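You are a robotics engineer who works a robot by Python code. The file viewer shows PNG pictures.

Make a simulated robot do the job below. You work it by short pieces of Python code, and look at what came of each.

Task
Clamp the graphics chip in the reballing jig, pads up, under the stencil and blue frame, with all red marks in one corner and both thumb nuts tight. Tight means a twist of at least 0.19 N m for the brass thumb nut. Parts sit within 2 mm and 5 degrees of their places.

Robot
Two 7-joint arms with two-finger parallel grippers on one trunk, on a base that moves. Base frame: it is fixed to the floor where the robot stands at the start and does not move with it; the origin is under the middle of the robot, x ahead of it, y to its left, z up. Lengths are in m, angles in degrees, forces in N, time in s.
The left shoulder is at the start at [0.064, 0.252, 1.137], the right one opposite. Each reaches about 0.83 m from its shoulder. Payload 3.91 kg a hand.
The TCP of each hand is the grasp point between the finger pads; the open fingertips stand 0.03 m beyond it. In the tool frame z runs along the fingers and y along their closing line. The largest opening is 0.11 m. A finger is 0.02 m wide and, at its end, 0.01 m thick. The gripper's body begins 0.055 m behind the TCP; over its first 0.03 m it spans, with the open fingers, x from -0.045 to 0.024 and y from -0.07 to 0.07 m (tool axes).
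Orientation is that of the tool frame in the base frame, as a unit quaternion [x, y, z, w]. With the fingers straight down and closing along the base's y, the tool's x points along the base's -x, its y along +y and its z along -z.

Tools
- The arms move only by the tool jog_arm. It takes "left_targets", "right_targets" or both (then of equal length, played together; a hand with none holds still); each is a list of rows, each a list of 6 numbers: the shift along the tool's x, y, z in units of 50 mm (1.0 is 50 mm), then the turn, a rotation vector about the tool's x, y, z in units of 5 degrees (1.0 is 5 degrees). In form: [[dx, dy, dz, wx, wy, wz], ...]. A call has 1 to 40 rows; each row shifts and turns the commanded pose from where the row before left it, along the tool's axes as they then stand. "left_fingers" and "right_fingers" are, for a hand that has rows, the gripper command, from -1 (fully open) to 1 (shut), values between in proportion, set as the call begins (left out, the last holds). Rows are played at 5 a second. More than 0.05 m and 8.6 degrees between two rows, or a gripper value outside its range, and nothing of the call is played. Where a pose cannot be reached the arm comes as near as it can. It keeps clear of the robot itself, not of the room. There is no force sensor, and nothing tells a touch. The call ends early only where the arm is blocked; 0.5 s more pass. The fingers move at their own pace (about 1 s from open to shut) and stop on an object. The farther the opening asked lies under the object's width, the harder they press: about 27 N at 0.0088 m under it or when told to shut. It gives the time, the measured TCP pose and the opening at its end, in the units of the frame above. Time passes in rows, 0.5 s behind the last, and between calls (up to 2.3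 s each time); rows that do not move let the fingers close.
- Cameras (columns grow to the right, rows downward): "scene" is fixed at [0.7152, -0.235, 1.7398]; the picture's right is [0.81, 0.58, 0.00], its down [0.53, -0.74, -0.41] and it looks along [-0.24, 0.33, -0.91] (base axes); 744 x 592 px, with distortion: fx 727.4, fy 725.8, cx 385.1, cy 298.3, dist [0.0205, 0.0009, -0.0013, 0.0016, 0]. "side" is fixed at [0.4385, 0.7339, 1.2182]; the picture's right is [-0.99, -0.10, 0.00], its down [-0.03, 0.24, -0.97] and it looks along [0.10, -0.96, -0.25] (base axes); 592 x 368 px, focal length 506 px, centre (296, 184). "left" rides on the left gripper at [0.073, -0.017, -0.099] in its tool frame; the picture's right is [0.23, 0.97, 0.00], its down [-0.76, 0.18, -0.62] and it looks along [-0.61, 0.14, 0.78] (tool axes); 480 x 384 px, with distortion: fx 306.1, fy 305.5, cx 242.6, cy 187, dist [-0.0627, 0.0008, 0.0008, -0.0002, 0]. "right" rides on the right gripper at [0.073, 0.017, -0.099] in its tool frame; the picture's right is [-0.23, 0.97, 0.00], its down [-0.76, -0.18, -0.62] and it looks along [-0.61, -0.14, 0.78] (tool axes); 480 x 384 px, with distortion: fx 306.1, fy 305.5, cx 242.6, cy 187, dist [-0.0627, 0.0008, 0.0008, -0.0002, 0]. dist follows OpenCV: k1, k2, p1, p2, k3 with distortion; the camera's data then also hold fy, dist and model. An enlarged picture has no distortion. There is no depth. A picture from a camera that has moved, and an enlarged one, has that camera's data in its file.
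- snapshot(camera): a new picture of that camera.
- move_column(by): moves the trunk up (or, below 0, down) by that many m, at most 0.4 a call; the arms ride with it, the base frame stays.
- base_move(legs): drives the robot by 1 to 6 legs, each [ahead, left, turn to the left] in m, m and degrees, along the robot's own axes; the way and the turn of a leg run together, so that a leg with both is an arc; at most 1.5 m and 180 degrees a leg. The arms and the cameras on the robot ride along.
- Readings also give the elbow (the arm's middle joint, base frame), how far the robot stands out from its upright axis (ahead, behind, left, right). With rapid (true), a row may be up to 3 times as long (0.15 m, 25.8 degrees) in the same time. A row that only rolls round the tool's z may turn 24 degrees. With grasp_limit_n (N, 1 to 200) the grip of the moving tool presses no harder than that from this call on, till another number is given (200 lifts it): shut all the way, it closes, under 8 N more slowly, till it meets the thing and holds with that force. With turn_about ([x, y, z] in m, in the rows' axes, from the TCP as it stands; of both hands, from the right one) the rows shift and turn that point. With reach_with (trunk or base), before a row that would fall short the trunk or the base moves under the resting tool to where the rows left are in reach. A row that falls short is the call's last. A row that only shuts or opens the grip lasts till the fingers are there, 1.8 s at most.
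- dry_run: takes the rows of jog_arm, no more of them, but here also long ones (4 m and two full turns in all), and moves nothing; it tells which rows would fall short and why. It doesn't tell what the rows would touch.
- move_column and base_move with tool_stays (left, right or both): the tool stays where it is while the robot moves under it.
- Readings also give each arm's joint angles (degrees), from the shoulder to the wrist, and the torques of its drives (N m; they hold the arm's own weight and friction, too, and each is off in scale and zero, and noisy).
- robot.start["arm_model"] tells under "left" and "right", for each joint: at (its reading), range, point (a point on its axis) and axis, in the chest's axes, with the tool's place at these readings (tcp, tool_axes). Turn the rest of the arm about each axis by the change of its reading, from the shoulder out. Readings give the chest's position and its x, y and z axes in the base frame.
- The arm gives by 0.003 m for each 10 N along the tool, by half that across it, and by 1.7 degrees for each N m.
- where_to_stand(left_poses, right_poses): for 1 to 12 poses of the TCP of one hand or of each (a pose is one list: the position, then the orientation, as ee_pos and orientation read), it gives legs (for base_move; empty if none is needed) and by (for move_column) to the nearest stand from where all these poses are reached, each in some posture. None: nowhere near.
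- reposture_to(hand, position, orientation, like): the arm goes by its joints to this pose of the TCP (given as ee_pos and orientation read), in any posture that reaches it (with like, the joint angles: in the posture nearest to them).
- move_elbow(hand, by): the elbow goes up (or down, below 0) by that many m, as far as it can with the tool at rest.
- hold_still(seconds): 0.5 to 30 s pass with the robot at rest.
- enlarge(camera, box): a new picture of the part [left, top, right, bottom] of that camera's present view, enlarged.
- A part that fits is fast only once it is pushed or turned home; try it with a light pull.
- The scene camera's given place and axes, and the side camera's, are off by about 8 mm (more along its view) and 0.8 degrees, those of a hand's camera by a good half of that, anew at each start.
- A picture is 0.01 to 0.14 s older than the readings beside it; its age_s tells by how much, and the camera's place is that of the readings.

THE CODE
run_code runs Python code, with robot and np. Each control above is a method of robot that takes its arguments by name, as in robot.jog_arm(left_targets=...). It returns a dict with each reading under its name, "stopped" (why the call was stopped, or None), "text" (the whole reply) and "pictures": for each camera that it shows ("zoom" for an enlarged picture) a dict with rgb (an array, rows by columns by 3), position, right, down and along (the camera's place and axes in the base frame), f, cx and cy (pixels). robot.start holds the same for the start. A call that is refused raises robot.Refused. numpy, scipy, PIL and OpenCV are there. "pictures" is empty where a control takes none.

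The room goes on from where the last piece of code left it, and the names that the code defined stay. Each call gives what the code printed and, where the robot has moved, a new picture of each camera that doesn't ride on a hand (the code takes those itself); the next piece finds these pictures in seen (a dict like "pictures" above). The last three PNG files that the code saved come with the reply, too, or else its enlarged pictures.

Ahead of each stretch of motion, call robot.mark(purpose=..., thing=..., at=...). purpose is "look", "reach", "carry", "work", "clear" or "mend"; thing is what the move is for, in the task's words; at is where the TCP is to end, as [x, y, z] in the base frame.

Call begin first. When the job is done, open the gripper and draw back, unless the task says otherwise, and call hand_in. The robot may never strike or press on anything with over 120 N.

Request:
begin()

```text
The code runs in /workdir/runs/start0.
t: 0.0
left_ee_pos: [0.4092, 0.1395, 1.207]
left_orientation: [-0.002, 1.0, -0.001, 0.001]
left_finger_gap: 0.11
left_joint angles: [147.3, 33.9, -81.7, 102.8, 121.7, -107.4, 76.0]
left_joint torques: [13.94, -1.84, 6.4, -1.48, 0.04, -0.04, -0.01]
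left_elbow: [0.315, 0.4138, 1.288]
right_ee_pos: [0.4009, -0.1586, 1.1612]
right_orientation: [0.001, 1.0, 0.0, -0.001]
right_finger_gap: 0.1101
right_joint angles: [129.2, 36.3, -65.2, 111.4, -67.0, 115.2, -97.4]
right_joint torques: [13.13, -2.43, 7.74, -1.23, -0.15, 0.14, 0.18]
right_elbow: [0.3402, -0.4286, 1.2092]
trunk travel left (down, up): [-0.4, 0.114]
robot x, y, heading: [-0.001, 0.0006, -0.1]
stands out: [0.454, 0.291, 0.48, 0.501]
chest position: [0.0452, -0.0001, 1.1465]
chest axes: [[0.8926, 0.0, -0.4508], [0.0, 1.0, 0.0], [0.4508, 0.0, 0.8926]]
at 0 s; pictures: scene, side
```

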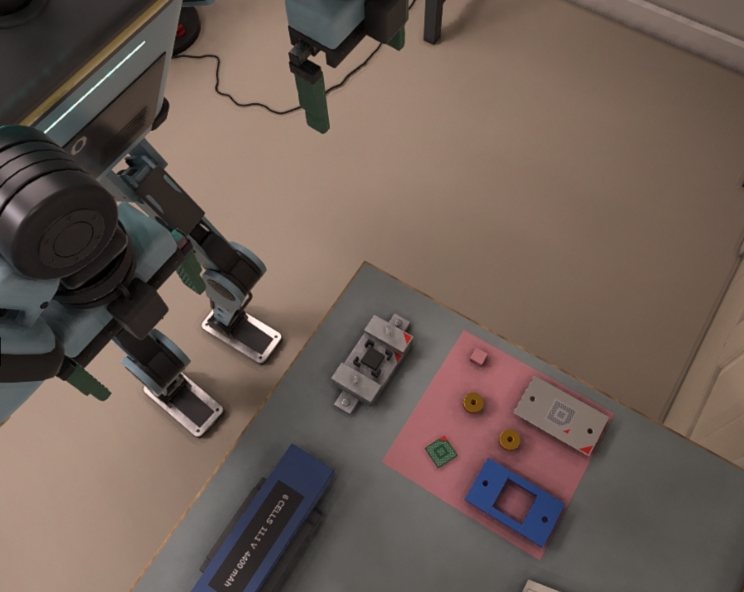

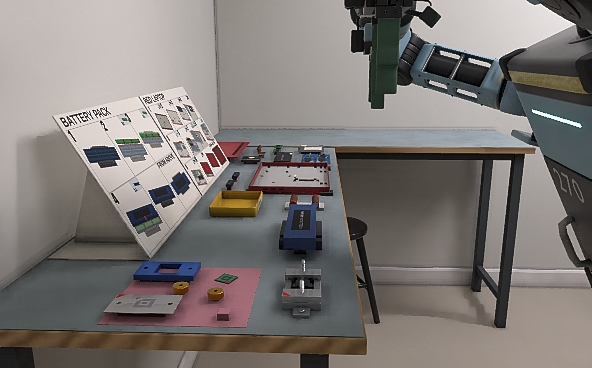

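```python
import json
from PIL import Image
print(robot.start.keys())
print(robot.start["arm_model"])
for k,v in robot.start["pictures"].items():
    print(k,{a:b for a,b in v.items() if a!='rgb'})
def save(p,name):
    Image.fromarray(np.asarray(p['rgb']).astype(np.uint8)).save(name)
Z={}
for n,b in dict(jig=[315,300,435,420],mat=[410,330,530,480],fr=[455,365,625,555]).items():
    r=robot.enlarge(camera="scene",box=b)
    Z[n]=r['pictures']['zoom']; save(Z[n],n+'.png')
    print({a:b for a,b in Z[n].items() if a!='rgb'},Z[n]['rgb'].shape)
```

```text
dict_keys(['stopped', 'text', 't', 'left_ee_pos', 'left_orientation', 'left_finger_gap', 'left_joint angles', 'left_joint torques', 'left_elbow', 'right_ee_pos', 'right_orientation', 'right_finger_gap', 'right_joint angles', 'right_joint torques', 'right_elbow', 'trunk travel left (down, up)', 'robot x, y, heading', 'stands out', 'chest position', 'chest axes', 'pictures', 'arm_model'])
{'left': {'at': [147.28, 33.92, -81.66, 102.78, 121.69, -107.44, 75.96], 'range': [[-66.0, 170.0], [-23.0, 147.0], [-147.0, 147.0], [2.0, 144.0], [-164.0, 164.0], [-115.0, 115.0], [-172.0, 172.0]], 'point': [[0.02, 0.182, 0.0], [0.02, 0.252, 0.0], [0.0648, 0.3077, 0.0697], [0.1746, 0.4131, 0.2487], [0.196, 0.3331, 0.3095], [0.2112, 0.14, 0.3879], [0.236, 0.1399, 0.3388]], 'axis': [[0.0, -1.0, 0.0], [-0.8414, 0.0, 0.5405], [-0.4485, -0.558, -0.6982], [0.8762, -0.1204, -0.4666], [-0.0727, 0.9242, -0.375], [-0.8657, -0.2452, -0.4364], [-0.4507, 0.0024, 0.8927]], 'slides': [False, False, False, False, False, False, False], 'tcp': [0.2968, 0.1396, 0.2183], 'tool_axes': [[-0.8927, -0.0027, -0.4507], [-0.0013, 1.0, -0.0034], [0.4507, -0.0024, -0.8927]]}, 'right': {'at': [129.22, 36.31, -65.22, 111.44, -67.01, 115.16, -97.4], 'range': [[-66.0, 170.0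], [-23.0, 147.0], [-147.0, 147.0], [2.0, 144.0], [-164.0, 164.0], [-115.0, 115.0], [-172.0, 172.0]], 'point': [[0.02, -0.182, 0.0], [0.02, -0.252, 0.0], [0.0823, -0.3111, 0.0509], [0.2323, -0.4271, 0.1895], [0.2428, -0.3474, 0.2535], [0.2246, -0.1599, 0.3439], [0.2494, -0.1599, 0.2948]], 'axis': [[0.0, -1.0, 0.0], [0.6323, 0.0, -0.7747], [0.6243, -0.5922, 0.5095], [-0.7663, -0.3377, 0.5465], [-0.0872, 0.8975, 0.4324], [-0.8852, 0.1293, -0.4468], [0.4506, 0.0001, -0.8927]], 'slides': [False, False, False, False, False, False, False], 'tcp': [0.3102, -0.1599, 0.1742], 'tool_axes': [[-0.8927, 0.0005, -0.4506], [0.0003, 1.0, 0.0003], [0.4506, 0.0001, -0.8927]]}}
scene {'position': array([ 0.7152, -0.235 ,  1.7398]), 'right': array([0.814 , 0.5808, 0.    ]), 'down': array([ 0.5304, -0.7434, -0.4075]), 'along': array([-0.2367,  0.3317, -0.9132]), 'f': 727.4, 'cx': 385.1, 'cy': 298.3, 'fy': 725.8, 'dist': array([ 0.0205,  0.0009, -0.0013,  0.0016,  0.    ]), 'model': 'radial', 'age_s': 0.016}
right {'position': array([ 0.3285, -0.141 ,  1.2607]), 'right': array([ 0.2264,  0.974 , -0.0013]), 'down': array([ 0.7621, -0.1762,  0.623 ]), 'along': array([ 0.6065, -0.142 , -0.7822]), 'f': 306.1, 'cx': 242.6, 'cy': 187.0, 'fy': 305.5, 'dist': array([-0.0627,  0.0008,  0.0008, -0.0002,  0.    ]), 'model': 'radial', 'age_s': 0.043}
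left {'position': array([0.3357, 0.1209, 1.3041]), 'right': array([-0.2304,  0.9731, -0.002 ]), 'down': array([0.7607, 0.1814, 0.6232]), 'along': array([ 0.6067,  0.142 , -0.7821]), 'f': 306.1, 'cx': 242.6, 'cy': 187.0, 'fy': 305.5, 'dist': array([-0.0627,  0.0008,  0.0008, -0.0002,  0.    ]), 'model': 'radial', 'age_s': 0.015}
side {'position': array([0.4385, 0.7339, 1.2182]), 'right': array([-0.9946, -0.104 ,  0.    ]), 'down': array([-0.0255,  0.2439, -0.9695]), 'along': array([ 0.1009, -0.9642, -0.2452]), 'f': 505.5, 'cx': 296.0, 'cy': 184.0, 'age_s': 0.045}
{'position': array([ 0.7152, -0.235 ,  1.7398]), 'right': array([0.814 , 0.5808, 0.    ]), 'down': array([ 0.5304, -0.7434, -0.4075]), 'along': array([-0.2367,  0.3317, -0.9132]), 'f': 3568.1, 'cx': 421.6, 'cy': -8.6, 'age_s': 0.016} (590, 744, 3)
{'position': array([ 0.7152, -0.235 ,  1.7398]), 'right': array([0.814 , 0.5808, 0.    ]), 'down': array([ 0.5304, -0.7434, -0.4075]), 'along': array([-0.2367,  0.3317, -0.9132]), 'f': 2856.8, 'cx': 39.2, 'cy': -124.8, 'age_s': 0.016} (590, 744, 3)
{'position': array([ 0.7152, -0.235 ,  1.7398]), 'right': array([0.814 , 0.5808, 0.    ]), 'down': array([ 0.5304, -0.7434, -0.4075]), 'along': array([-0.2367,  0.3317, -0.9132]), 'f': 2258.5, 'cx': -107.2, 'cy': -207.4, 'age_s': 0.016} (590, 744, 3)
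at 0 s; pictures: jig.png, mat.png, fr.png
```

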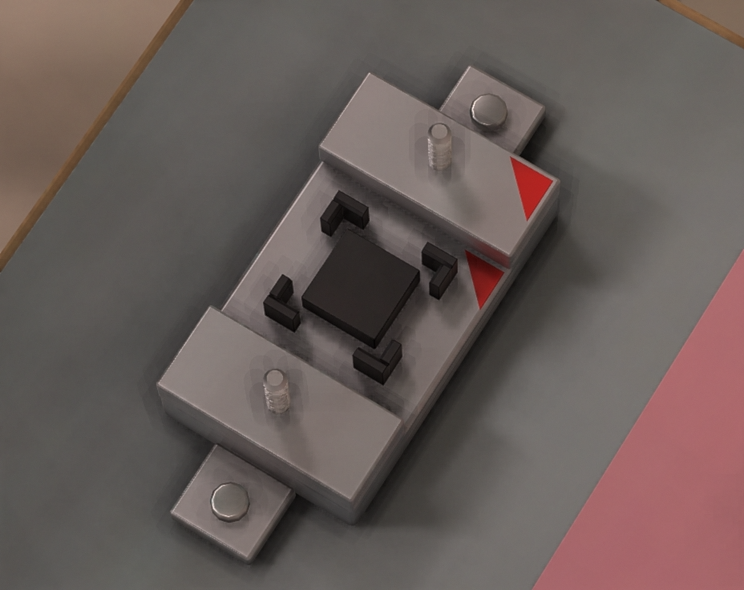

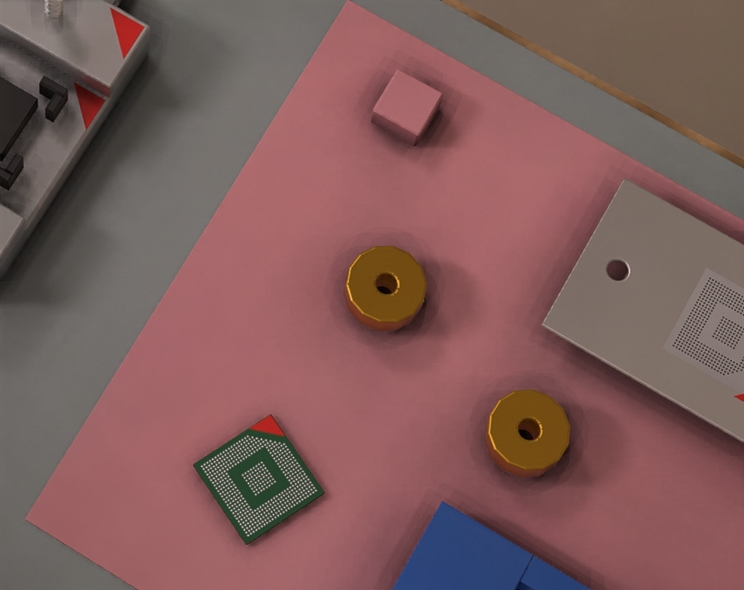

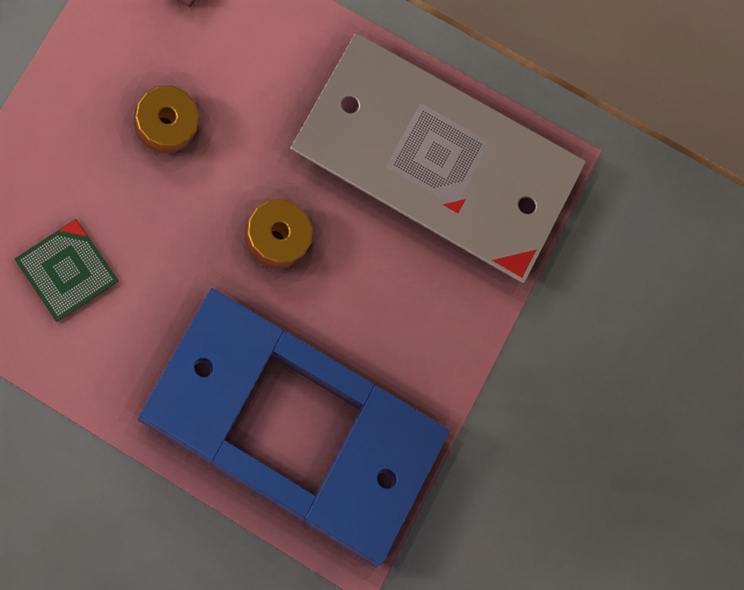

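```python
for n,b in dict(sjig=[260,250,350,330],smat=[170,262,270,332],sfr=[95,250,215,332]).items():
    r=robot.enlarge(camera="side",box=b)
    Z[n]=r['pictures']['zoom']; save(Z[n],n+'.png')
    print({a:b for a,b in Z[n].items() if a!='rgb'},Z[n]['rgb'].shape)
```

```text
{'position': array([0.4385, 0.7339, 1.2182]), 'right': array([-0.9946, -0.104 ,  0.    ]), 'down': array([-0.0255,  0.2439, -0.9695]), 'along': array([ 0.1009, -0.9642, -0.2452]), 'f': 2325.5, 'cx': 254.6, 'cy': -303.6, 'age_s': 0.045} (368, 592, 3)
{'position': array([0.4385, 0.7339, 1.2182]), 'right': array([-0.9946, -0.104 ,  0.    ]), 'down': array([-0.0255,  0.2439, -0.9695]), 'along': array([ 0.1009, -0.9642, -0.2452]), 'f': 2657.7, 'cx': 695.5, 'cy': -410.1, 'age_s': 0.045} (368, 592, 3)
{'position': array([0.4385, 0.7339, 1.2182]), 'right': array([-0.9946, -0.104 ,  0.    ]), 'down': array([-0.0255,  0.2439, -0.9695]), 'along': array([ 0.1009, -0.9642, -0.2452]), 'f': 2268.7, 'cx': 928.8, 'cy': -296.2, 'age_s': 0.045} (368, 592, 3)
at 0 s; pictures: sjig.png, smat.png, sfr.png
```

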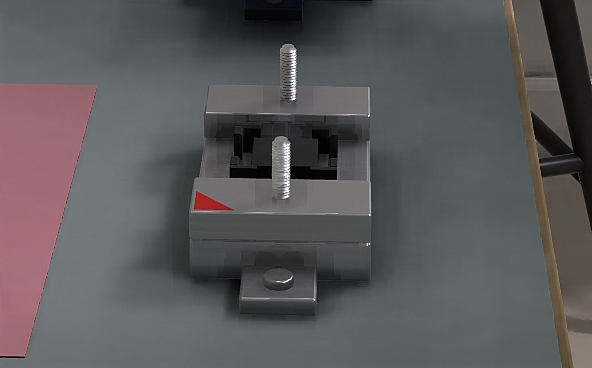

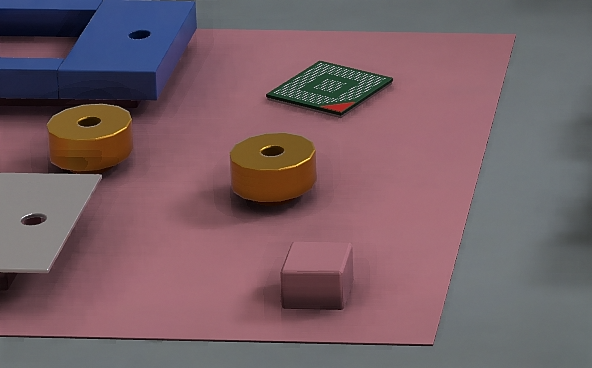

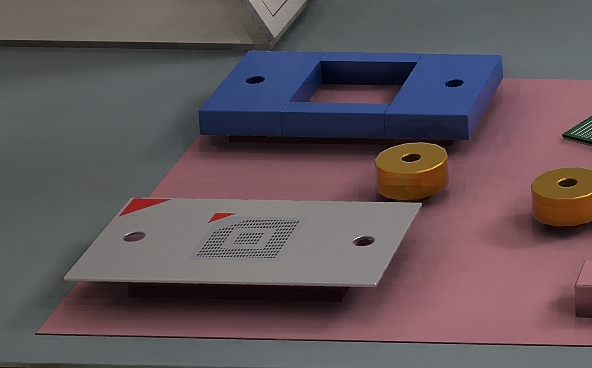

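```python
import cv2
def ray(p,u,v):
    fy=p.get('fy',p['f'])
    if 'dist' in p and p['dist'] is not None:
        K=np.array([[p['f'],0,p['cx']],[0,fy,p['cy']],[0,0,1]])
        x,y=cv2.undistortPoints(np.array([[[u,v]]],float),K,np.array(p['dist'],float))[0,0]
    else:
        x,y=(u-p['cx'])/p['f'],(v-p['cy'])/fy
    d=np.array(p['along'])+x*np.array(p['right'])+y*np.array(p['down'])
    return np.array(p['position'],float),d/np.linalg.norm(d)
def onz(p,u,v,z):
    o,d=ray(p,u,v); return o+d*(z-o[2])/d[2]
def tri(*obs):
    A=np.zeros((3,3));b=np.zeros(3);R=[]
    for p,u,v in obs:
        o,d=ray(p,u,v);M=np.eye(3)-np.outer(d,d);A+=M;b+=M@o;R.append((o,M))
    X=np.linalg.solve(A,b)
    return X,[float(np.linalg.norm(M@(X-o))) for o,M in R]
def proj(p,X):
    X=np.asarray(X,float)-p['position']
    x,y,z=X@p['right'],X@p['down'],X@p['along']
    x/=z;y/=z
    if 'dist' in p:
        k1,k2,p1,p2,k3=p['dist'];r2=x*x+y*y;s=1+k1*r2+k2*r2*r2
        x,y=x*s+2*p1*x*y+p2*(r2+2*x*x),y*s+p1*(r2+2*y*y)+2*p2*x*y
    return np.array([p['cx']+p['f']*x,p['cy']+p.get('fy',p['f'])*y])
np.set_printoptions(precision=4,suppress=True,linewidth=150)
pairs={'studL':((Z['jig'],440,131),(Z['sjig'],282,141)),
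'studR':((Z['jig'],275,378),(Z['sjig'],288,47)),
'jigc_red':((Z['jig'],559,180),(Z['sjig'],190,212)),
'jigc_2':((Z['jig'],370,73),(Z['sjig'],371,215)),
'jigc_3':((Z['jig'],158,385),(Z['sjig'],369,87)),
'jigc_4':((Z['jig'],352,502),(Z['sjig'],208,85)),
'nut1':((Z['mat'],387,284),(Z['smat'],272,151)),
'nut2':((Z['mat'],529,429),(Z['smat'],89,121)),
'chipred':((Z['mat'],272,415),(Z['smat'],341,113)),
'chip2':((Z['mat'],194,465),(Z['smat'],393,77)),
'chip3':((Z['mat'],248,543),(Z['smat'],321,61)),
'chip4':((Z['mat'],324,492),(Z['smat'],267,96)),
'mat1':((Z['mat'],348,1),(Z['smat'],434,344)),
'mat2':((Z['mat'],26,519),(Z['smat'],515,35)),
'sth1':((Z['fr'],350,104),(Z['sfr'],364,241)),
'sth2':((Z['fr'],527,205),(Z['sfr'],134,236)),
'frh1':((Z['fr'],203,367),(Z['sfr'],454,83)),
'frh2':((Z['fr'],386,478),(Z['sfr'],255,80)),
}
for k,o in pairs.items(): print(k,*tri(*o))
S0={}
for c in ('left','right'):
    S0[c]=robot.snapshot(camera=c)['pictures'][c]; save(S0[c],c+'.png')
```

```text
studL [0.5118 0.0428 0.8919] [0.010037086943650308, 0.010037086943650398]
studR [ 0.5168 -0.0349  0.8919] [0.009938398482799742, 0.009938398482799623]
jigc_red [0.5405 0.0557 0.872 ] [0.010128382118181197, 0.010128382118181064]
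jigc_2 [0.4823 0.0524 0.8717] [0.0102567760681293, 0.010256776068129388]
jigc_3 [ 0.4887 -0.0486  0.8715] [0.010288713612633242, 0.010288713612633218]
jigc_4 [ 0.5472 -0.0453  0.8716] [0.010138086359447284, 0.010138086359447247]
nut1 [0.6493 0.0292 0.8632] [0.010635078754879172, 0.010635078754879032]
nut2 [0.71   0.0151 0.8638] [0.010713961443042121, 0.010713961443042033]
chipred [ 0.6416 -0.0235  0.8508] [0.010935397063814824, 0.01093539706381463]
chip2 [ 0.6306 -0.0507  0.8511] [0.010823421002024554, 0.010823421002024472]
chip3 [ 0.6575 -0.0612  0.851 ] [0.011136367099035007, 0.011136367099034847]
chip4 [ 0.6684 -0.0344  0.8505] [0.010787586910941942, 0.010787586910942297]
mat1 [0.5848 0.1088 0.8487] [0.010720699591109249, 0.010720699591109292]
mat2 [ 0.5975 -0.0938  0.8482] [0.01057398913098691, 0.010573989130987218]
sth1 [0.7061 0.0751 0.8624] [0.010740270769953597, 0.010740270769953441]
sth2 [0.7838 0.0791 0.8629] [0.010884079190254988, 0.01088407919025484]
frh1 [ 0.7136 -0.0469  0.8649] [0.010644712648930571, 0.010644712648930455]
frh2 [ 0.791  -0.0425  0.8653] [0.010796004744774334, 0.010796004744774365]
at 0 s; pictures: left.png, right.png
```

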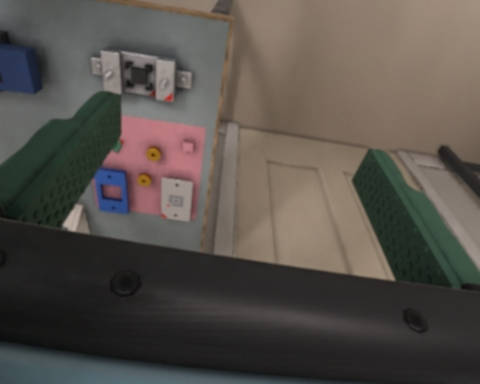

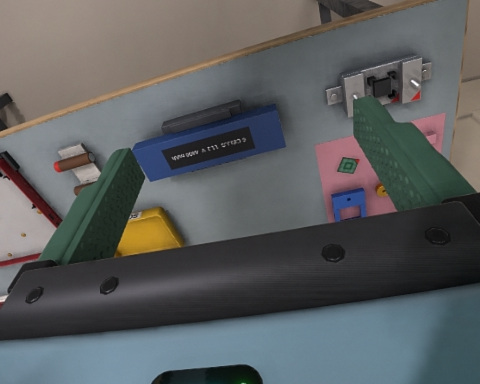

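```python
def zoom(cam,box,name):
    r=robot.enlarge(camera=cam,box=[int(round(b)) for b in box])
    p=r['pictures']['zoom']; p['cam']=cam
    p['reading']={k:v for k,v in r.items() if k not in('pictures','text')}
    Z[name]=p; save(p,name+'.png'); return p
p=zoom('left',[85,35,210,135],'L0a')
p=zoom('left',[85,125,210,225],'L0b')
p=zoom('right',[315,45,465,165],'R0a')
print({a:b for a,b in p.items() if a!='rgb'})
```

```text
{'position': array([ 0.3285, -0.141 ,  1.2607]), 'right': array([ 0.2264,  0.974 , -0.0013]), 'down': array([ 0.7621, -0.1762,  0.623 ]), 'along': array([ 0.6065, -0.142 , -0.7822]), 'f': 906.5, 'cx': -215.4, 'cy': 447.4, 'age_s': 0.043, 'cam': 'right', 'reading': {'stopped': None, '2.96 times; it has an f, cx and cy of its own': ''}}
at 0 s; pictures: L0a.png, L0b.png, R0a.png
```

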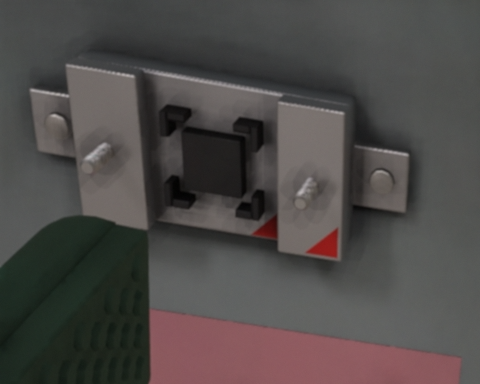

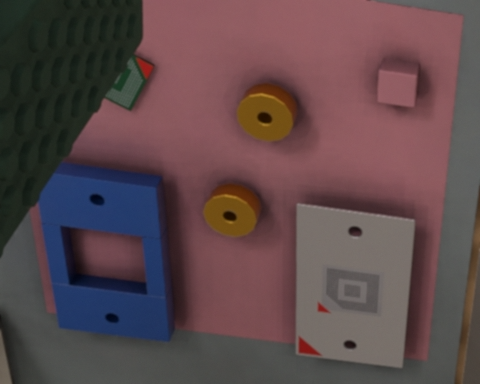

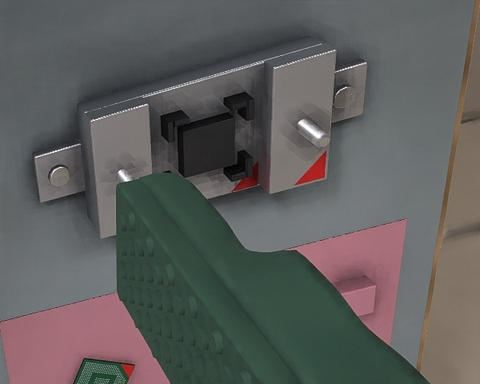

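```python
zoom('right',[335,80,415,144],'RfA')
zoom('right',[85,135,165,199],'RfB')
zoom('side',[340,30,438,120],'SfL')
```

```text
at 0 s; pictures: RfA.png, RfB.png, SfL.png
```

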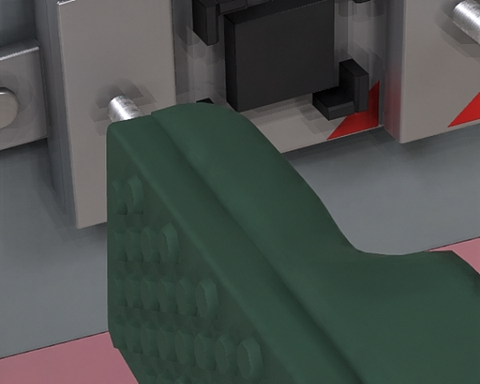

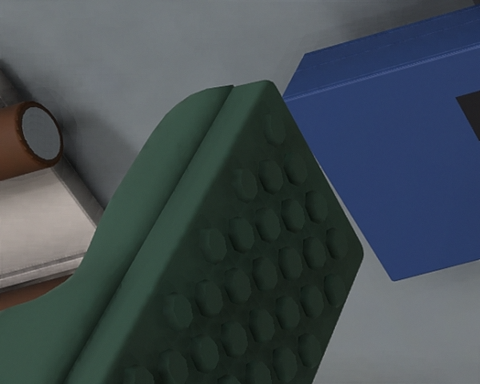

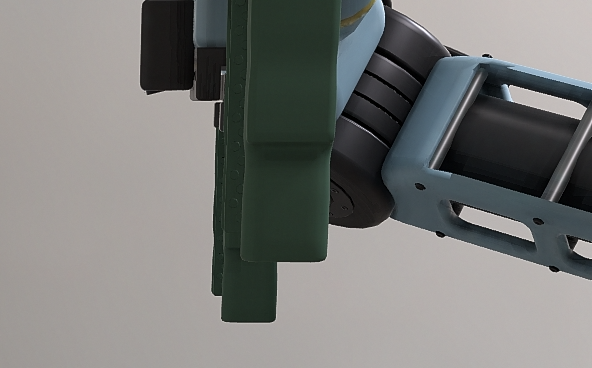

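```python
zoom('scene',[275,45,399,143],'CfL')
zoom('scene',[130,215,254,313],'CfR1')
zoom('scene',[30,330,154,428],'CfR2')
```

```text
at 0 s; pictures: CfL.png, CfR1.png, CfR2.png
```

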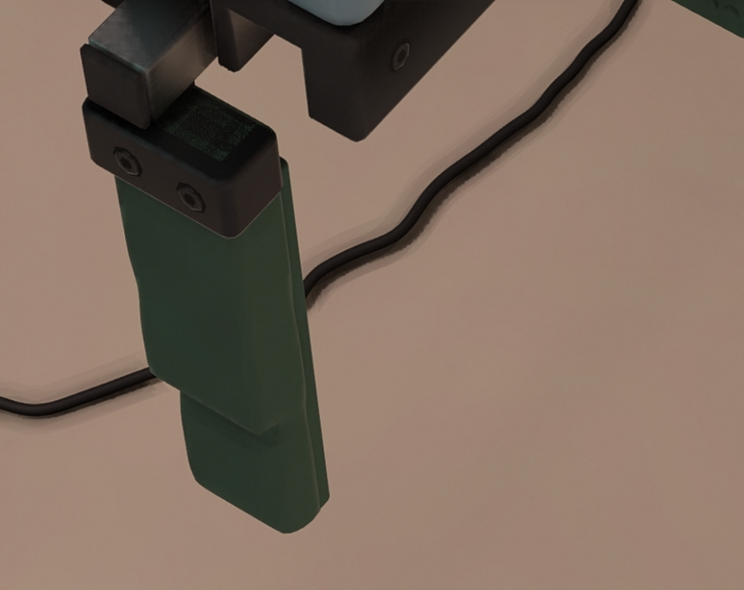

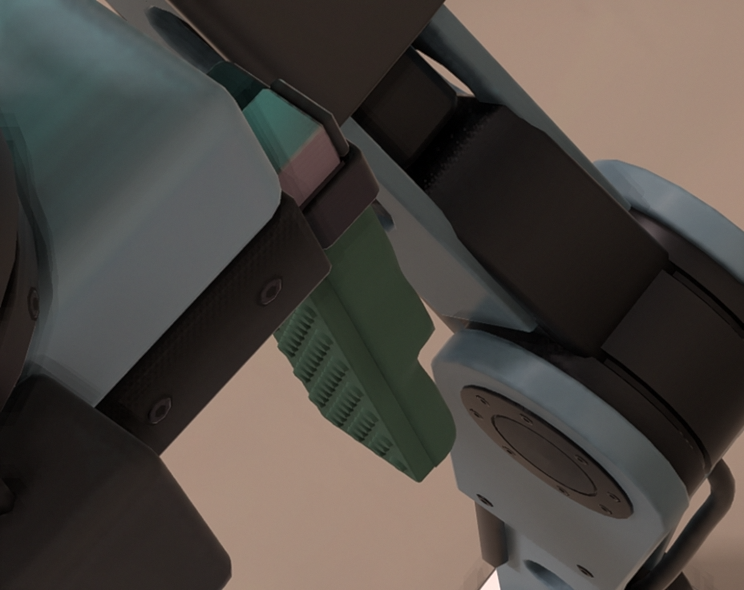

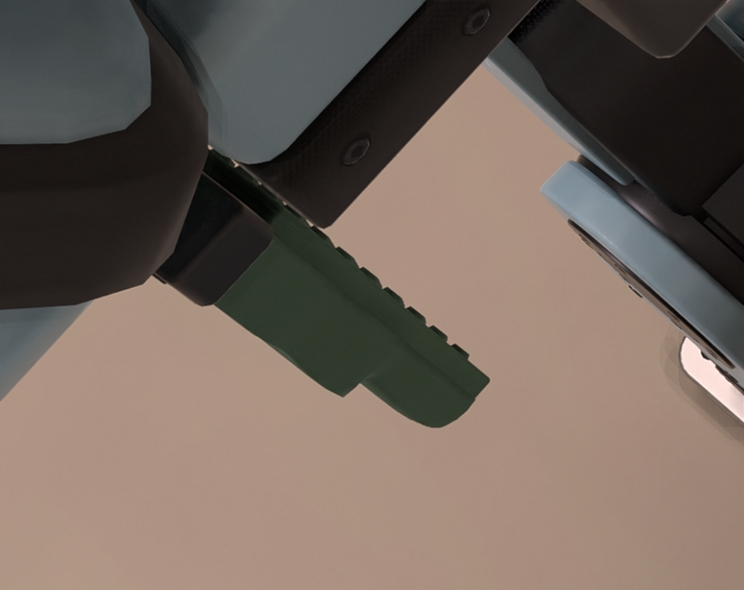

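```python
from scipy.spatial.transform import Rotation as Ro
from scipy.optimize import least_squares
for k in ('jig','mat','fr'): Z[k]['cam']='scene'
for k in ('sjig','smat','sfr'): Z[k]['cam']='side'
ST={'s0':robot.start}
for k in Z: Z[k]['st']='s0'
CAMS=['scene','side','left','right']
CAL={c:np.zeros(6) for c in CAMS}
def corr(p,cal=None,dp=None):
    c=(cal or CAL)[p['cam']]
    R=np.array([p['right'],p['down'],p['along']]).T
    U,_,Vt=np.linalg.svd(R);R=U@Vt
    pos=np.array(p['position'])+R@c[:3]
    R=R@Ro.from_rotvec(c[3:]).as_matrix()
    if dp is not None and p['cam'] in('left','right'):
        t=np.array(ST[p['st']][p['cam']+'_ee_pos']);D=Ro.from_rotvec(dp[3:]).as_matrix()
        pos=t+dp[:3]+D@(pos-t);R=D@R
    q={k:v for k,v in p.items() if k!='rgb'};q.update(position=pos,right=R[:,0],down=R[:,1],along=R[:,2]);return q
def tool(st,h):
    r=ST[st] if isinstance(st,str) else st
    return np.array(r[h+'_ee_pos']),Ro.from_quat(r[h+'_orientation']).as_matrix(),r[h+'_finger_gap']
OBS=[]  # (pic,name,u,v,sigma)
for k,o in pairs.items():
    for p,u,v in o:
        n=[a for a in Z if Z[a] is p][0]; OBS.append((n,k,u,v,1.5 if 'stud' not in k else 3))
OBS+=[('L0a','studL',301,201,2),('L0a','studR',88,167,2),('L0a','jigc_red',341,261,1.5),('L0a','jigc_2',346,110,1.5),('L0a','jigc_3',67,65,1.5),('L0a','mat1',461,357,1.5),
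('L0b','nut1',265,118,1.5),('L0b','nut2',230,216,1.5),('L0b','chipred',155,67,1.5),('L0b','chip4',130,109,1.5),('L0b','mat1',463,15,1.5),('L0b','sth1',355,231,1.5),('L0b','sth2',350,344,1.5),('L0b','frh1',97,199,1.5),('L0b','frh2',112,317,1.5),
('R0a','studL',323,139,2),('R0a','jigc_red',326,180,1.5),('R0a','jigc_2',336,50,1.5),('R0a','jigc_3',90,121,1.5),('R0a','mat1',406,219,1.5),('R0a','chipred',135,365,1.5),('R0a','chip2',85,358,1.5)]
# fingertip pad corners: ('F',hand,sx,sy)
OBS+=[('RfA',('F','right',1,1),107,123,2),('RfA',('F','right',-1,1),108,338,4),('RfB',('F','right',1,-1),274,79,2),('RfB',('F','right',-1,-1),365,255,3),
('CfL',('F','left',-1,-1),330,499,3),('CfR1',('F','right',-1,1),419,484,3),('CfR2',('F','right',-1,-1),491,380,3)]
def BA(verbose=True,extra=None):
    names=sorted({o[1] for o in OBS if isinstance(o[1],str)})
    sts=sorted({(Z[o[0]]['st'],Z[o[0]]['cam']) for o in OBS if Z[o[0]]['cam'] in('left','right')}|{(Z[o[0]]['st'],o[1][1]) for o in OBS if not isinstance(o[1],str)})
    X0=[]
    for n in names:
        ob=[(corr(Z[o[0]]),o[2],o[3]) for o in OBS if o[1]==n]
        X0.append(tri(*ob)[0] if len(ob)>1 else onz(*ob[0],0.86))
    x0=np.concatenate([np.concatenate([CAL[c] for c in CAMS]),[0.01,0.0005,0.03],np.zeros(6*len(sts)),np.ravel(X0)])
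    def unpack(x):
        cal={c:x[6*i:6*i+6] for i,c in enumerate(CAMS)};fg=x[24:27]
        dp={s:x[27+6*i:33+6*i] for i,s in enumerate(sts)}
        P={n:x[27+6*len(sts)+3*i:30+6*len(sts)+3*i] for i,n in enumerate(names)}
        return cal,fg,dp,P
    def res(x):
        cal,fg,dp,P=unpack(x);r=[];C={}
        for pic,n,u,v,s in OBS:
            p=Z[pic]
            if pic not in C: C[pic]=corr(p,cal,dp.get((p['st'],p['cam'])))
            if isinstance(n,str): X=P[n]
            else:
                t,R,g=tool(p['st'],n[1]);d=dp[(p['st'],n[1])]
                X=t+d[:3]+Ro.from_rotvec(d[3:]).apply(R@np.array([n[2]*fg[0],n[3]*(g/2+fg[1]),fg[2]]))
            r+=list((proj(C[pic],X)-[u,v])/s)
        for c in CAMS:
            k=1 if c in('scene','side') else .55
            r+=list(cal[c][:3]/(k*np.array([.006,.006,.012])))+list(cal[c][3:]/(k*np.radians(.6)))
        r+=list((fg-[.01,.0005,.03])/[.0005,.0007,.0005])
        for s in sts: r+=list(dp[s][:3]/.0003)+list(dp[s][3:]/np.radians(.1))
        if extra: r+=list(extra(P))
        return np.array(r)
    s=least_squares(res,x0,x_scale=0.001,loss='soft_l1',f_scale=2.)
    cal,fg,dp,P=unpack(s.x);CAL.update(cal)
    cov=np.linalg.pinv(s.jac.T@s.jac);sd=unpack(np.sqrt(np.diag(cov)))
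    if verbose:
        for c in CAMS: print(c,cal[c][:3]*1e3,np.degrees(cal[c][3:]),'sd',sd[0][c][:3]*1e3)
        print('finger',fg)
        for k in sts: print(k,dp[k][:3]*1e3,np.degrees(dp[k][3:]))
        for n in names: print(n,P[n],sd[3][n]*1e3)
        for i,o in enumerate(OBS):
            e=s.fun[2*i:2*i+2]
            if np.abs(e).max()>1.7: print('big',o,e*o[4])
        print('cost',s.cost,len(OBS))
    return P,fg,dp
P,FG,DP=BA()
```

```text
scene [-1.0663 -4.044  22.4574] [ 0.3576 -0.4048  0.291 ] sd [3.3259 3.2641 1.8311]
side [-5.8517  1.2014  4.9708] [-0.3139 -0.0895  0.2994] sd [3.0632 3.9053 4.0953]
left [-1.0163 -0.4129  9.1531] [ 0.1333 -0.1009  0.0406] sd [2.1595 2.1584 1.6343]
right [-0.1133  0.4091 -5.2258] [-0.0146  0.1279  0.3998] sd [0.5703 0.7748 0.8405]
finger [0.0099 0.0006 0.03  ]
('s0', 'left') [-0.0168  0.0237  0.0164] [-0.0074  0.0111 -0.0096]
('s0', 'right') [ 0.0131 -0.0319 -0.0073] [ 0.0058 -0.0123  0.021 ]
chip2 [ 0.6253 -0.0419  0.8513] [1.6302 1.2183 3.051 ]
chip3 [ 0.6518 -0.0521  0.8511] [1.7022 1.2386 3.0993]
chip4 [ 0.6623 -0.0259  0.8507] [1.7393 1.2793 3.0664]
chipred [ 0.6363 -0.0151  0.8511] [1.6712 1.2738 3.0317]
frh1 [ 0.7067 -0.0377  0.8647] [1.8546 1.2717 3.0761]
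frh2 [ 0.7824 -0.033   0.8649] [2.1542 1.3375 3.209 ]
jigc_2 [0.48   0.0581 0.8719] [1.2996 1.4497 2.8207]
jigc_3 [ 0.4865 -0.0408  0.8717] [1.2675 1.1457 2.8752]
jigc_4 [ 0.5436 -0.0373  0.8717] [1.3661 1.1922 2.9141]
jigc_red [0.5373 0.0616 0.8724] [1.3945 1.4459 2.8073]
mat1 [0.5806 0.1143 0.8494] [1.5895 1.6843 2.9279]
mat2 [ 0.5929 -0.0844  0.8484] [1.5412 1.1907 3.1134]
nut1 [0.6438 0.0366 0.8634] [1.6733 1.4181 2.9249]
nut2 [0.7032 0.0231 0.8638] [1.8561 1.4098 3.0039]
sth1 [0.6995 0.082  0.8626] [1.8954 1.6174 2.9803]
sth2 [0.7754 0.0865 0.8629] [2.1763 1.6923 3.0968]
studL [0.5089 0.0483 0.8916] [1.3278 1.4135 2.7435]
studR [ 0.5139 -0.0275  0.8918] [1.3313 1.2393 2.8398]
cost 11.938226468989658 65
at 0 s; pictures: none, as the robot has not moved
```

```python
def zoom(cam,box,name,st=None):
    r=robot.enlarge(camera=cam,box=[int(round(b)) for b in box])
    p=r['pictures']['zoom']; p['cam']=cam; p['st']=st or CUR
    Z[name]=p; save(p,name+'.png'); return p
CUR='s0'
def crop(name,box,k=3,out=None,marks=None,grid=20):
    a=np.asarray(Z[name]['rgb']).astype(np.uint8)
    l,t,r,b=box
    im=cv2.resize(a[t:b,l:r],None,fx=k,fy=k,interpolation=cv2.INTER_CUBIC)
    im=np.ascontiguousarray(im)
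    if grid:
        for u in range((l//grid+1)*grid,r,grid):
            x=int((u-l+.5)*k);cv2.line(im,(x,0),(x,6),(255,255,0),1);cv2.putText(im,str(u),(x-12,18),0,.35,(255,255,0),1)
        for v in range((t//grid+1)*grid,b,grid):
            y=int((v-t+.5)*k);cv2.line(im,(0,y),(6,y),(255,255,0),1);cv2.putText(im,str(v),(8,y+4),0,.35,(255,255,0),1)
    for m in (marks if marks is not None else []):
        cv2.drawMarker(im,(int(round((m[0]-l+.5)*k-.5)),int(round((m[1]-t+.5)*k-.5))),(0,255,255),cv2.MARKER_CROSS,9,1)
    Image.fromarray(im).save(out or name+'_c.png')
def bright(name,g=.55):
    a=np.asarray(Z[name]['rgb']).astype(float)/255
    q=dict(Z[name]);q['rgb']=(a**g*255).astype(np.uint8);Z[name+'B']=q
zoom('scene',[311,311,435,409],'seatC');bright('seatC')
zoom('side',[253,255,351,316],'seatS');bright('seatS')
zoom('right',[342,55,422,119],'seatR');bright('seatR')
crop('seatCB',[220,150,520,420],3);crop('seatSB',[160,90,420,260],3);crop('seatRB',[120,80,380,300],3)
```

```text
at 0 s; pictures: seatCB_c.png, seatSB_c.png, seatRB_c.png
```

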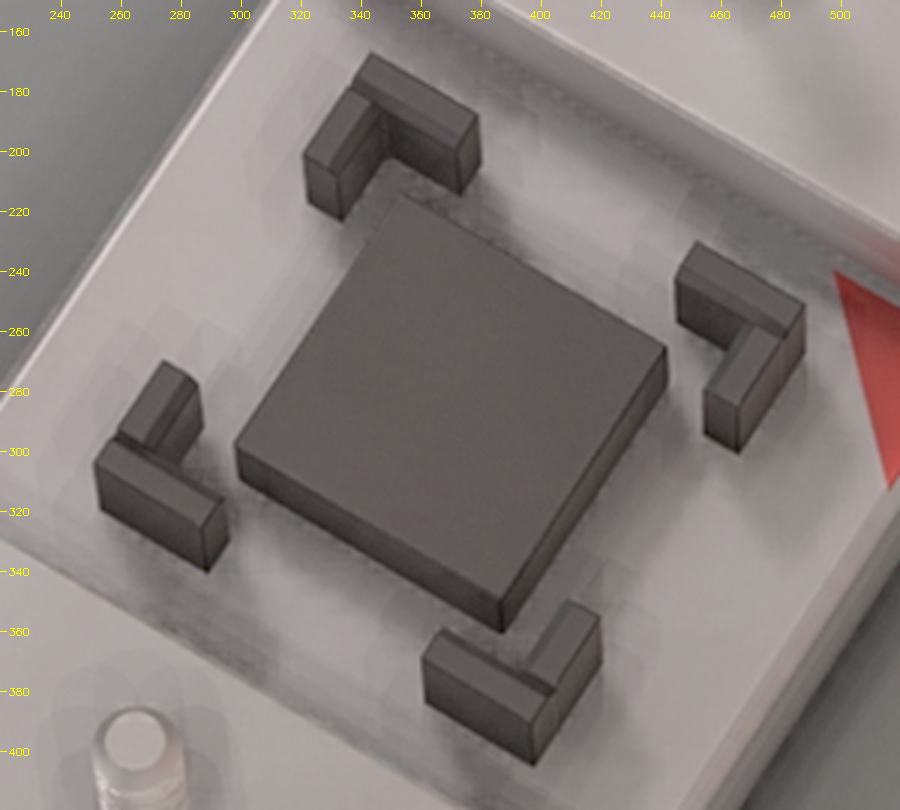

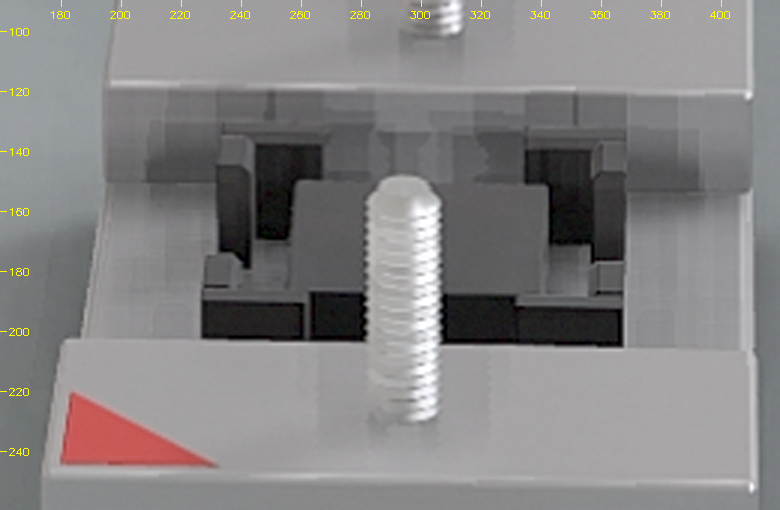

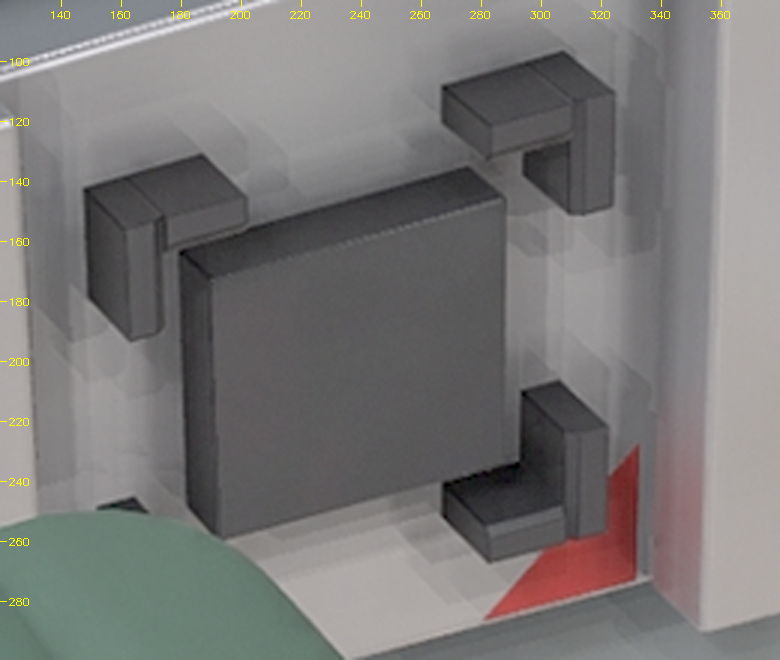

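```python
OBS+=[('seatC','ped-+',355,214,1.5),('seatC','ped++',442,265,1),('seatC','ped+-',387,349,1),('seatC','ped--',298.5,297,1),
('seatR','ped--',191,173,1),('seatR','ped-+',288,146,1),('seatR','ped+-',193,259,1),
('seatS','ped+-',258,150,1),('seatS','ped--',342,151,1),('seatS','ped++',256,186,1.5),('seatS','ped-+',342,187,1.5),
('seatC','g-+',343,167,1),('seatC','g++',488,251,1),('seatC','g+-',397,386,1),('seatC','g--',251,304,1),
('seatR','g-+',324,110,1),('seatR','g--',161,156,1),('seatR','g++',322,257,1),
('seatS','g++',227,189.5,1),('seatS','g-+',367,192,1),('seatS','g+-',233,131,1.5),('seatS','g--',369,132,1.5)]
P,FG,DP=BA()
c=np.mean([P[k] for k in('ped++','ped+-','ped-+','ped--')],0)
ey=P['studL']-P['studR'];ey[2]=0;ey/=np.linalg.norm(ey);ex=np.array([ey[1],-ey[0],0]);RJ=np.array([ex,ey,[0,0,1]])
print('jig c',c,'yaw',np.degrees(np.arctan2(ex[1],ex[0])))
for k in P:
    if k[0] in 'gpj' or 'stud' in k: print(k,RJ@(P[k]-c)*1e3)
zg=np.mean([P[k][2] for k in('g++','g+-','g-+','g--')])
for u,v in [(321,200),(274,270),(466,284),(420,355),(331,206),(455,278),(281,273),(411,349),(379,188),(452,230),(288,325),(360,369),(372,197),(346,185)]:
    print((u,v),RJ@(onz(corr(Z['seatC']),u,v,zg)-c)*1e3)
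for a,b in[('chipred','chip2'),('chip2','chip3'),('chip3','chip4'),('chip4','chipred')]:
    d=P[b]-P[a];print(np.linalg.norm(d),np.degrees(np.arctan2(d[1],d[0])))
```

```text
scene [-0.4719 -4.1877 22.4983] [ 0.3436 -0.4558  0.294 ] sd [3.1719 3.0648 1.8246]
side [-5.3945  0.3334  4.5071] [-0.3431 -0.0951  0.3103] sd [2.9166 3.8147 3.7986]
left [-1.1501 -0.5963  8.8798] [ 0.119  -0.1098  0.0286] sd [2.1283 2.1147 1.6125]
right [-0.0776  0.4075 -5.2463] [-0.0152  0.1169  0.3983] sd [0.5614 0.7649 0.8341]
finger [0.0099 0.0006 0.03  ]
('s0', 'left') [-0.0125  0.0231  0.0133] [-0.0078  0.009  -0.0085]
('s0', 'right') [ 0.0086 -0.0321 -0.0065] [ 0.0055 -0.012   0.0197]
chip2 [ 0.6252 -0.0421  0.8515] [1.5953 1.1792 2.8796]
chip3 [ 0.6516 -0.0523  0.8514] [1.664  1.1994 2.9219]
chip4 [ 0.6622 -0.0261  0.851 ] [1.6982 1.2358 2.8974]
chipred [ 0.6361 -0.0153  0.8514] [1.6353 1.2298 2.8666]
frh1 [ 0.7066 -0.0379  0.865 ] [1.8055 1.2368 2.9189]
frh2 [ 0.7823 -0.0332  0.8652] [2.0893 1.3077 3.0626]
g++ [0.5281 0.029  0.8726] [1.3131 1.2512 2.627 ]
g+- [ 0.5299 -0.0056  0.8726] [1.298  1.1626 2.6675]
g-+ [0.4927 0.0267 0.8724] [1.2531 1.251  2.6287]
g-- [ 0.4949 -0.0086  0.8723] [1.2412 1.1327 2.6432]
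jigc_2 [0.4798 0.0578 0.8722] [1.2789 1.3791 2.652 ]
jigc_3 [ 0.4863 -0.0411  0.8719] [1.2422 1.0901 2.6906]
jigc_4 [ 0.5435 -0.0375  0.8719] [1.3313 1.1311 2.7216]
jigc_red [0.5372 0.0613 0.8726] [1.3695 1.3783 2.6485]
mat1 [0.5804 0.114  0.8496] [1.564  1.6107 2.7734]
mat2 [ 0.5927 -0.0847  0.8486] [1.5047 1.1418 2.9137]
nut1 [0.6436 0.0363 0.8637] [1.6361 1.3635 2.7687]
nut2 [0.7031 0.0229 0.8641] [1.8087 1.3634 2.8551]
ped++ [0.5216 0.0216 0.8703] [1.31   1.2377 2.6613]
ped+- [0.523  0.0002 0.8701] [1.2982 1.1627 2.6506]
ped-+ [0.5001 0.0203 0.8703] [1.2727 1.2387 2.6513]
ped-- [ 0.5015 -0.0011  0.8702] [1.2602 1.1597 2.6518]
sth1 [0.6993 0.0817 0.8629] [1.8485 1.5598 2.8396]
sth2 [0.7753 0.0863 0.8632] [2.1131 1.6374 2.9655]
studL [0.5087 0.048  0.8919] [1.309  1.3545 2.598 ]
studR [ 0.5138 -0.0278  0.8921] [1.3012 1.185  2.6683]
cost 15.948659368552622 87
jig c [0.5116 0.0102 0.8702] yaw 3.7856352561189066
g++ [17.7922 17.576   2.4382]
g+- [ 17.2808 -17.0573   2.402 ]
g-+ [-17.6775  17.6867   2.2099]
g-- [-17.8554 -17.7264   2.1106]
jigc_2 [-28.5179  49.5898   1.951 ]
jigc_3 [-28.5511 -49.5274   1.7183]
jigc_4 [ 28.7019 -49.7943   1.7445]
jigc_red [28.933  49.2841  2.4307]
ped++ [10.7746 10.6692  0.0669]
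ped+- [ 10.8    -10.7553  -0.1107]
ped-+ [-10.7417  10.7585   0.0898]
ped-- [-10.8329 -10.6723  -0.0459]
studL [-0.3114 37.8967 21.6626]
studR [ -0.3114 -38.0684  21.8784]
(321, 200) [-17.7155   9.0701   2.2902]
(274, 270) [-17.751   -9.0056   2.2902]
(466, 284) [17.6153  9.043   2.2902]
(420, 355) [17.6253 -8.9515  2.2902]
(331, 206) [-15.2345   9.0295   2.2902]
(455, 278) [14.9992  8.9758  2.2902]
(281, 273) [-16.1669  -8.805    2.2902]
(411, 349) [15.3764 -8.8159  2.2902]
(379, 188) [-8.8506 17.6091  2.2902]
(452, 230) [ 8.9607 17.6119  2.2902]
(288, 325) [ -8.8666 -17.5818   2.2902]
(360, 369) [  8.7596 -17.896    2.2902]
(372, 197) [-9.0328 15.1571  2.2902]
(346, 185) [-15.0588  14.5954   2.2902]
0.028889275309281353 -112.20862602644395
0.028364644226701933 -21.2103076494169
0.028271271461280688 68.03357468569934
0.028243372244642007 157.53397260805662
at 0 s; pictures: none, as the robot has not moved
```

```python
def Rdown(yaw): return Ro.from_euler('z',yaw,degrees=True).as_matrix()@np.diag([-1.,1,-1])
def pose(p,yaw): return [float(a) for a in list(p)+list(Ro.from_matrix(Rdown(yaw)).as_quat())]
PO=dict(chip=pose([.644,-.034,.88],-22),jig=pose([.5116,.010,.90],-86),jigup=pose([.5116,.010,.97],-86),st=pose([.737,.084,.888],-176.5),st2=pose([.737,.084,.96],-176.5),fr=pose([.7445,-.0355,.885],3.5),n1=pose([.6436,.036,.883],0),n2=pose([.703,.023,.883],0),s1=pose([.509,.048,.915],0),s2=pose([.514,-.028,.915],-170))
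def show(r): print(r['text'])
show(robot.where_to_stand(right_poses=list(PO.values())))
for k,v in PO.items(): print(k,robot.where_to_stand(right_poses=[v])['text'])
print('left',robot.where_to_stand(left_poses=[pose([.737,.084,.888],3.5),pose([.5116,.010,.90],93.8)])['text'])
```

```text
legs: [[0.15, 0.075, 0.0], [0.0, 0.0, 15.0]]
by: 0.0
chip legs: [[0.15, 0.0, 0.0]]
by: 0.0
jig legs: []
by: -0.1
jigup legs: []
by: 0.0
st legs: [[0.15, 0.15, 0.0], [0.0, 0.0, 15.0]]
by: 0.0
st2 legs: [[0.15, 0.075, 0.0], [0.0, 0.0, 15.0]]
by: 0.0
fr legs: [[0.15, 0.0, 0.0], [0.0, 0.0, 15.0]]
by: 0.0
n1 legs: [[0.15, 0.075, 0.0]]
by: 0.0
n2 legs: [[0.15, 0.15, 0.0]]
by: 0.0
s1 legs: [[0.075, 0.0, 0.0]]
by: 0.0
s2 legs: []
by: 0.0
left legs: [[0.15, -0.075, 0.0]]
by: -0.1
at 0 s; pictures: scene, side
```

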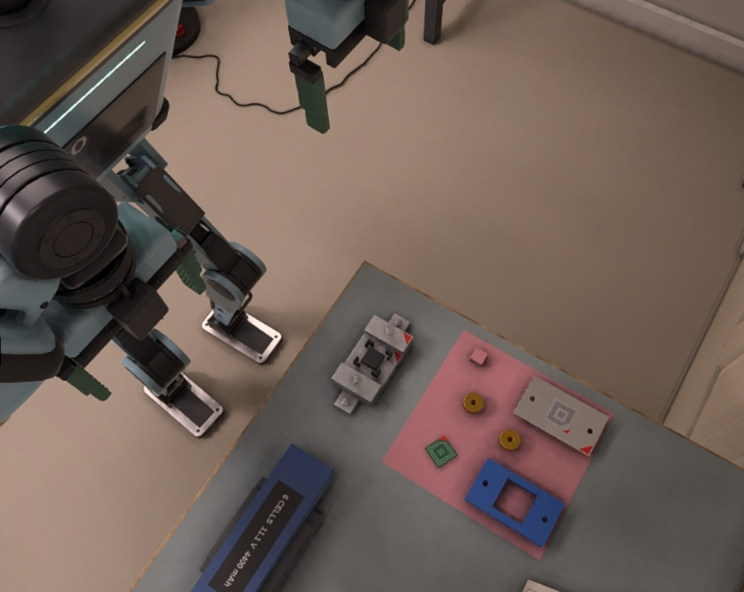

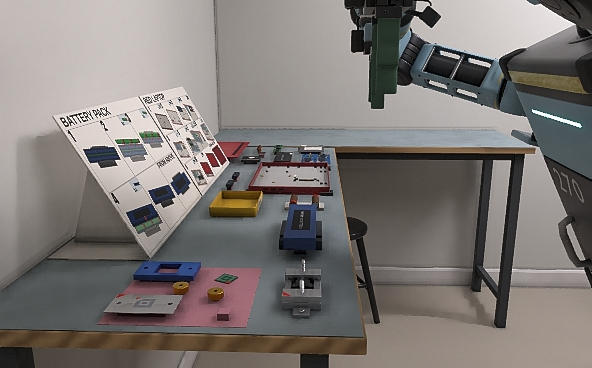

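```python
sc=dict(robot.start['pictures']['scene']);sc['cam']='scene';sc['st']='s0';Z['sc0']=sc
sd=dict(robot.start['pictures']['side']);sd['cam']='side';sd['st']='s0';Z['sd0']=sd
for n,(u,v,z) in dict(footL1=(283,335,0.02),footL2=(263,362,0.02),footR=(222,410,.02),cable1=(218,85,0),cable2=(285,111,0),cable3=(350,75,0),red=(195,40,0),leg=(432,42,0),tcorner=(365,262,.849),tedge=(131,591,.849),poster=(528,581,.849),knee=(262,268,.35)).items():
    print(n,onz(corr(sc),u,v,z))
for u,v in[(500,60),(530,140),(558,225),(585,270)]:
    o,d=ray(corr(sd),u,v);print((u,v),o+d*(0.1-o[1])/d[1],o+d*(0.0-o[1])/d[1])
# arm model
AM=robot.start['arm_model']['right']
def fk(q,m=AM):
    R=np.eye(3);t=np.zeros(3);pts=[]
    for i in range(7):
        a=R@np.array(m['axis'][i]);p=R@np.array(m['point'][i])+t;pts.append((p,a))
        D=Ro.from_rotvec(a/np.linalg.norm(a)*np.radians(q[i]-m['at'][i])).as_matrix()
        R=D@R;t=D@(t-p)+p
    return R@np.array(m['tcp'])+t,R@np.array(m['tool_axes']).T,pts
CP=np.array(robot.start['chest position']);CA=np.array(robot.start['chest axes']).T
t,R,_=fk(robot.start['right_joint angles']);print(CP+CA@t,CA@R)
def ik(p,Rd,q0,cp):
    lo,hi=np.array(AM['range']).T
    def f(q):
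        t,R,_=fk(q);return np.r_[(cp+CA@t-p)*1000,Ro.from_matrix(Rd.T@CA@R).as_rotvec()*300,(q-q0)*0.01]
    s=least_squares(f,np.clip(q0,lo+.1,hi-.1),bounds=(lo,hi));return s.x,np.linalg.norm(s.fun[:6]),cp+CA@fk(s.x)[2][3][0]
for bx,by in[(.15,.15),(.15,.1)]:
    q=np.array(robot.start['right_joint angles']);print(bx,by)
    for n,p,y in[('chip',[.644,-.034,.88],-22),('jig',[.5116,.01,.9],-86),('st',[.737,.084,.89],-176),('jig',[.5116,.01,.9],-86),('fr',[.7445,-.0355,.885],3),('jig',[.5116,.01,.9],-86)]:
        q,e,el=ik(np.array(p),Rdown(y),q,CP+[bx,by,0]);print(n,q.round(0),round(e,1),el)
```

```text
footL1 [0.0962 0.1638 0.02  ]
footL2 [0.1008 0.0791 0.02  ]
footR [ 0.0979 -0.0725  0.02  ]
cable1 [-0.575   0.6857  0.    ]
cable2 [-0.3501  0.7257  0.    ]
cable3 [-0.2737  0.9435  0.    ]
red [-0.7484  0.7784  0.    ]
leg [-0.1434  1.1915  0.    ]
tcorner [0.4181 0.121  0.849 ]
tedge [ 0.448  -0.3626  0.849 ]
poster [ 0.8021 -0.0981  0.849 ]
knee [0.083  0.1819 0.35  ]
(500, 60) [0.2706 0.1    1.2074] [0.243  0.     1.2059]
(530, 140) [0.2269 0.1    1.1134] [0.1924 0.     1.097 ]
(558, 225) [0.182  0.1    1.0065] [0.1403 0.     0.9731]
(585, 270) [0.1421 0.1    0.9473] [0.0942 0.     0.9045]
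[ 0.4007 -0.1601  1.1622] [[-1.      0.0007 -0.0008]
 [ 0.0008  1.     -0.    ]
 [ 0.0008  0.     -1.    ]]
0.15 0.15
chip [ 103.   40.  -84.  104. -101.   90.  -95.] 0.0 [ 0.4791 -0.2948  1.0765]
jig [  98.   40.  -80.  131. -102.   97.   -6.] 0.0 [ 0.4739 -0.2946  1.0566]
st [ 102.   13.  -75.   70. -108.   95.   50.] 0.0 [ 0.5348 -0.1484  1.0601]
jig [ 100.   40.  -82.  131. -101.   96.   -5.] 0.0 [ 0.4751 -0.2953  1.0624]
fr [ 106.   29.  -84.   77.  -99.   89. -136.] 0.0 [ 0.5132 -0.2395  1.0859]
jig [  97.   40.  -78.  131. -103.   99.   -6.] 0.0 [ 0.4722 -0.2934  1.0486]
0.15 0.1
chip [ 104.   33.  -85.  101. -101.   90.  -90.] 0.0 [ 0.5017 -0.3079  1.0738]
jig [  99.   31.  -81.  126. -103.   99.   -0.] 0.0 [ 0.5011 -0.2956  1.0476]
st [ 103.    5.  -75.   63. -109.   95.   51.] 0.0 [ 0.5387 -0.152   1.0626]
jig [ 101.   31.  -83.  126. -102.   97.   -0.] 0.0 [ 0.5035 -0.297   1.0581]
fr [ 107.   23.  -85.   74.  -99.   89. -132.] 0.0 [ 0.527  -0.2542  1.0862]
jig [  96.   30.  -78.  126. -104.  101.   -1.] 0.0 [ 0.4983 -0.2938  1.0366]
at 0 s; pictures: none, as the robot has not moved
```

```python
robot.mark(purpose="reach",thing="graphics chip",at=[0.644,-0.034,0.88])
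r=robot.base_move(legs=[[0.14,0.12,0.0]])
print(r['text'])
NST=[0]
def newst(r):
    global CUR,LAST
    NST[0]+=1;CUR='s%d'%NST[0];ST[CUR]={k:v for k,v in r.items() if k!='pictures'};LAST=ST[CUR];return CUR
newst(r)
def snap(cam,name):
    p=robot.snapshot(camera=cam)['pictures'][cam];p['cam']=cam;p['st']=CUR;Z[name]=p;save(p,name+'.png');return p
p=snap('right','R1');p=snap('left','L1')
```

```text
t: 2.3
left_ee_pos: [0.5539, 0.2564, 1.2062]
left_orientation: [0.001, 1.0, -0.001, 0.0]
left_finger_gap: 0.11
left_joint angles: [147.3, 33.9, -81.7, 102.8, 121.7, -107.4, 76.0]
left_joint torques: [13.9, -1.24, 5.85, -1.97, 0.14, -0.02, 0.03]
left_elbow: [0.4596, 0.5322, 1.2867]
right_ee_pos: [0.5436, -0.042, 1.1611]
right_orientation: [0.002, 1.0, 0.0, 0.0]
right_finger_gap: 0.1101
right_joint angles: [129.2, 36.3, -65.2, 111.4, -67.0, 115.2, -97.4]
right_joint torques: [12.92, -2.65, 7.72, -1.33, -0.15, 0.12, 0.17]
right_elbow: [0.4786, -0.3074, 1.2109]
trunk travel left (down, up): [-0.4, 0.114]
robot x, y, heading: [0.1415, 0.1214, -0.2]
stands out: [0.454, 0.291, 0.48, 0.501]
chest position: [0.1885, 0.1181, 1.1456]
chest axes: [[0.8927, -0.0036, -0.4506], [0.0041, 1.0, 0.0002], [0.4506, -0.002, 0.8927]]
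at 2 s; pictures: scene, side, R1.png, L1.png
```

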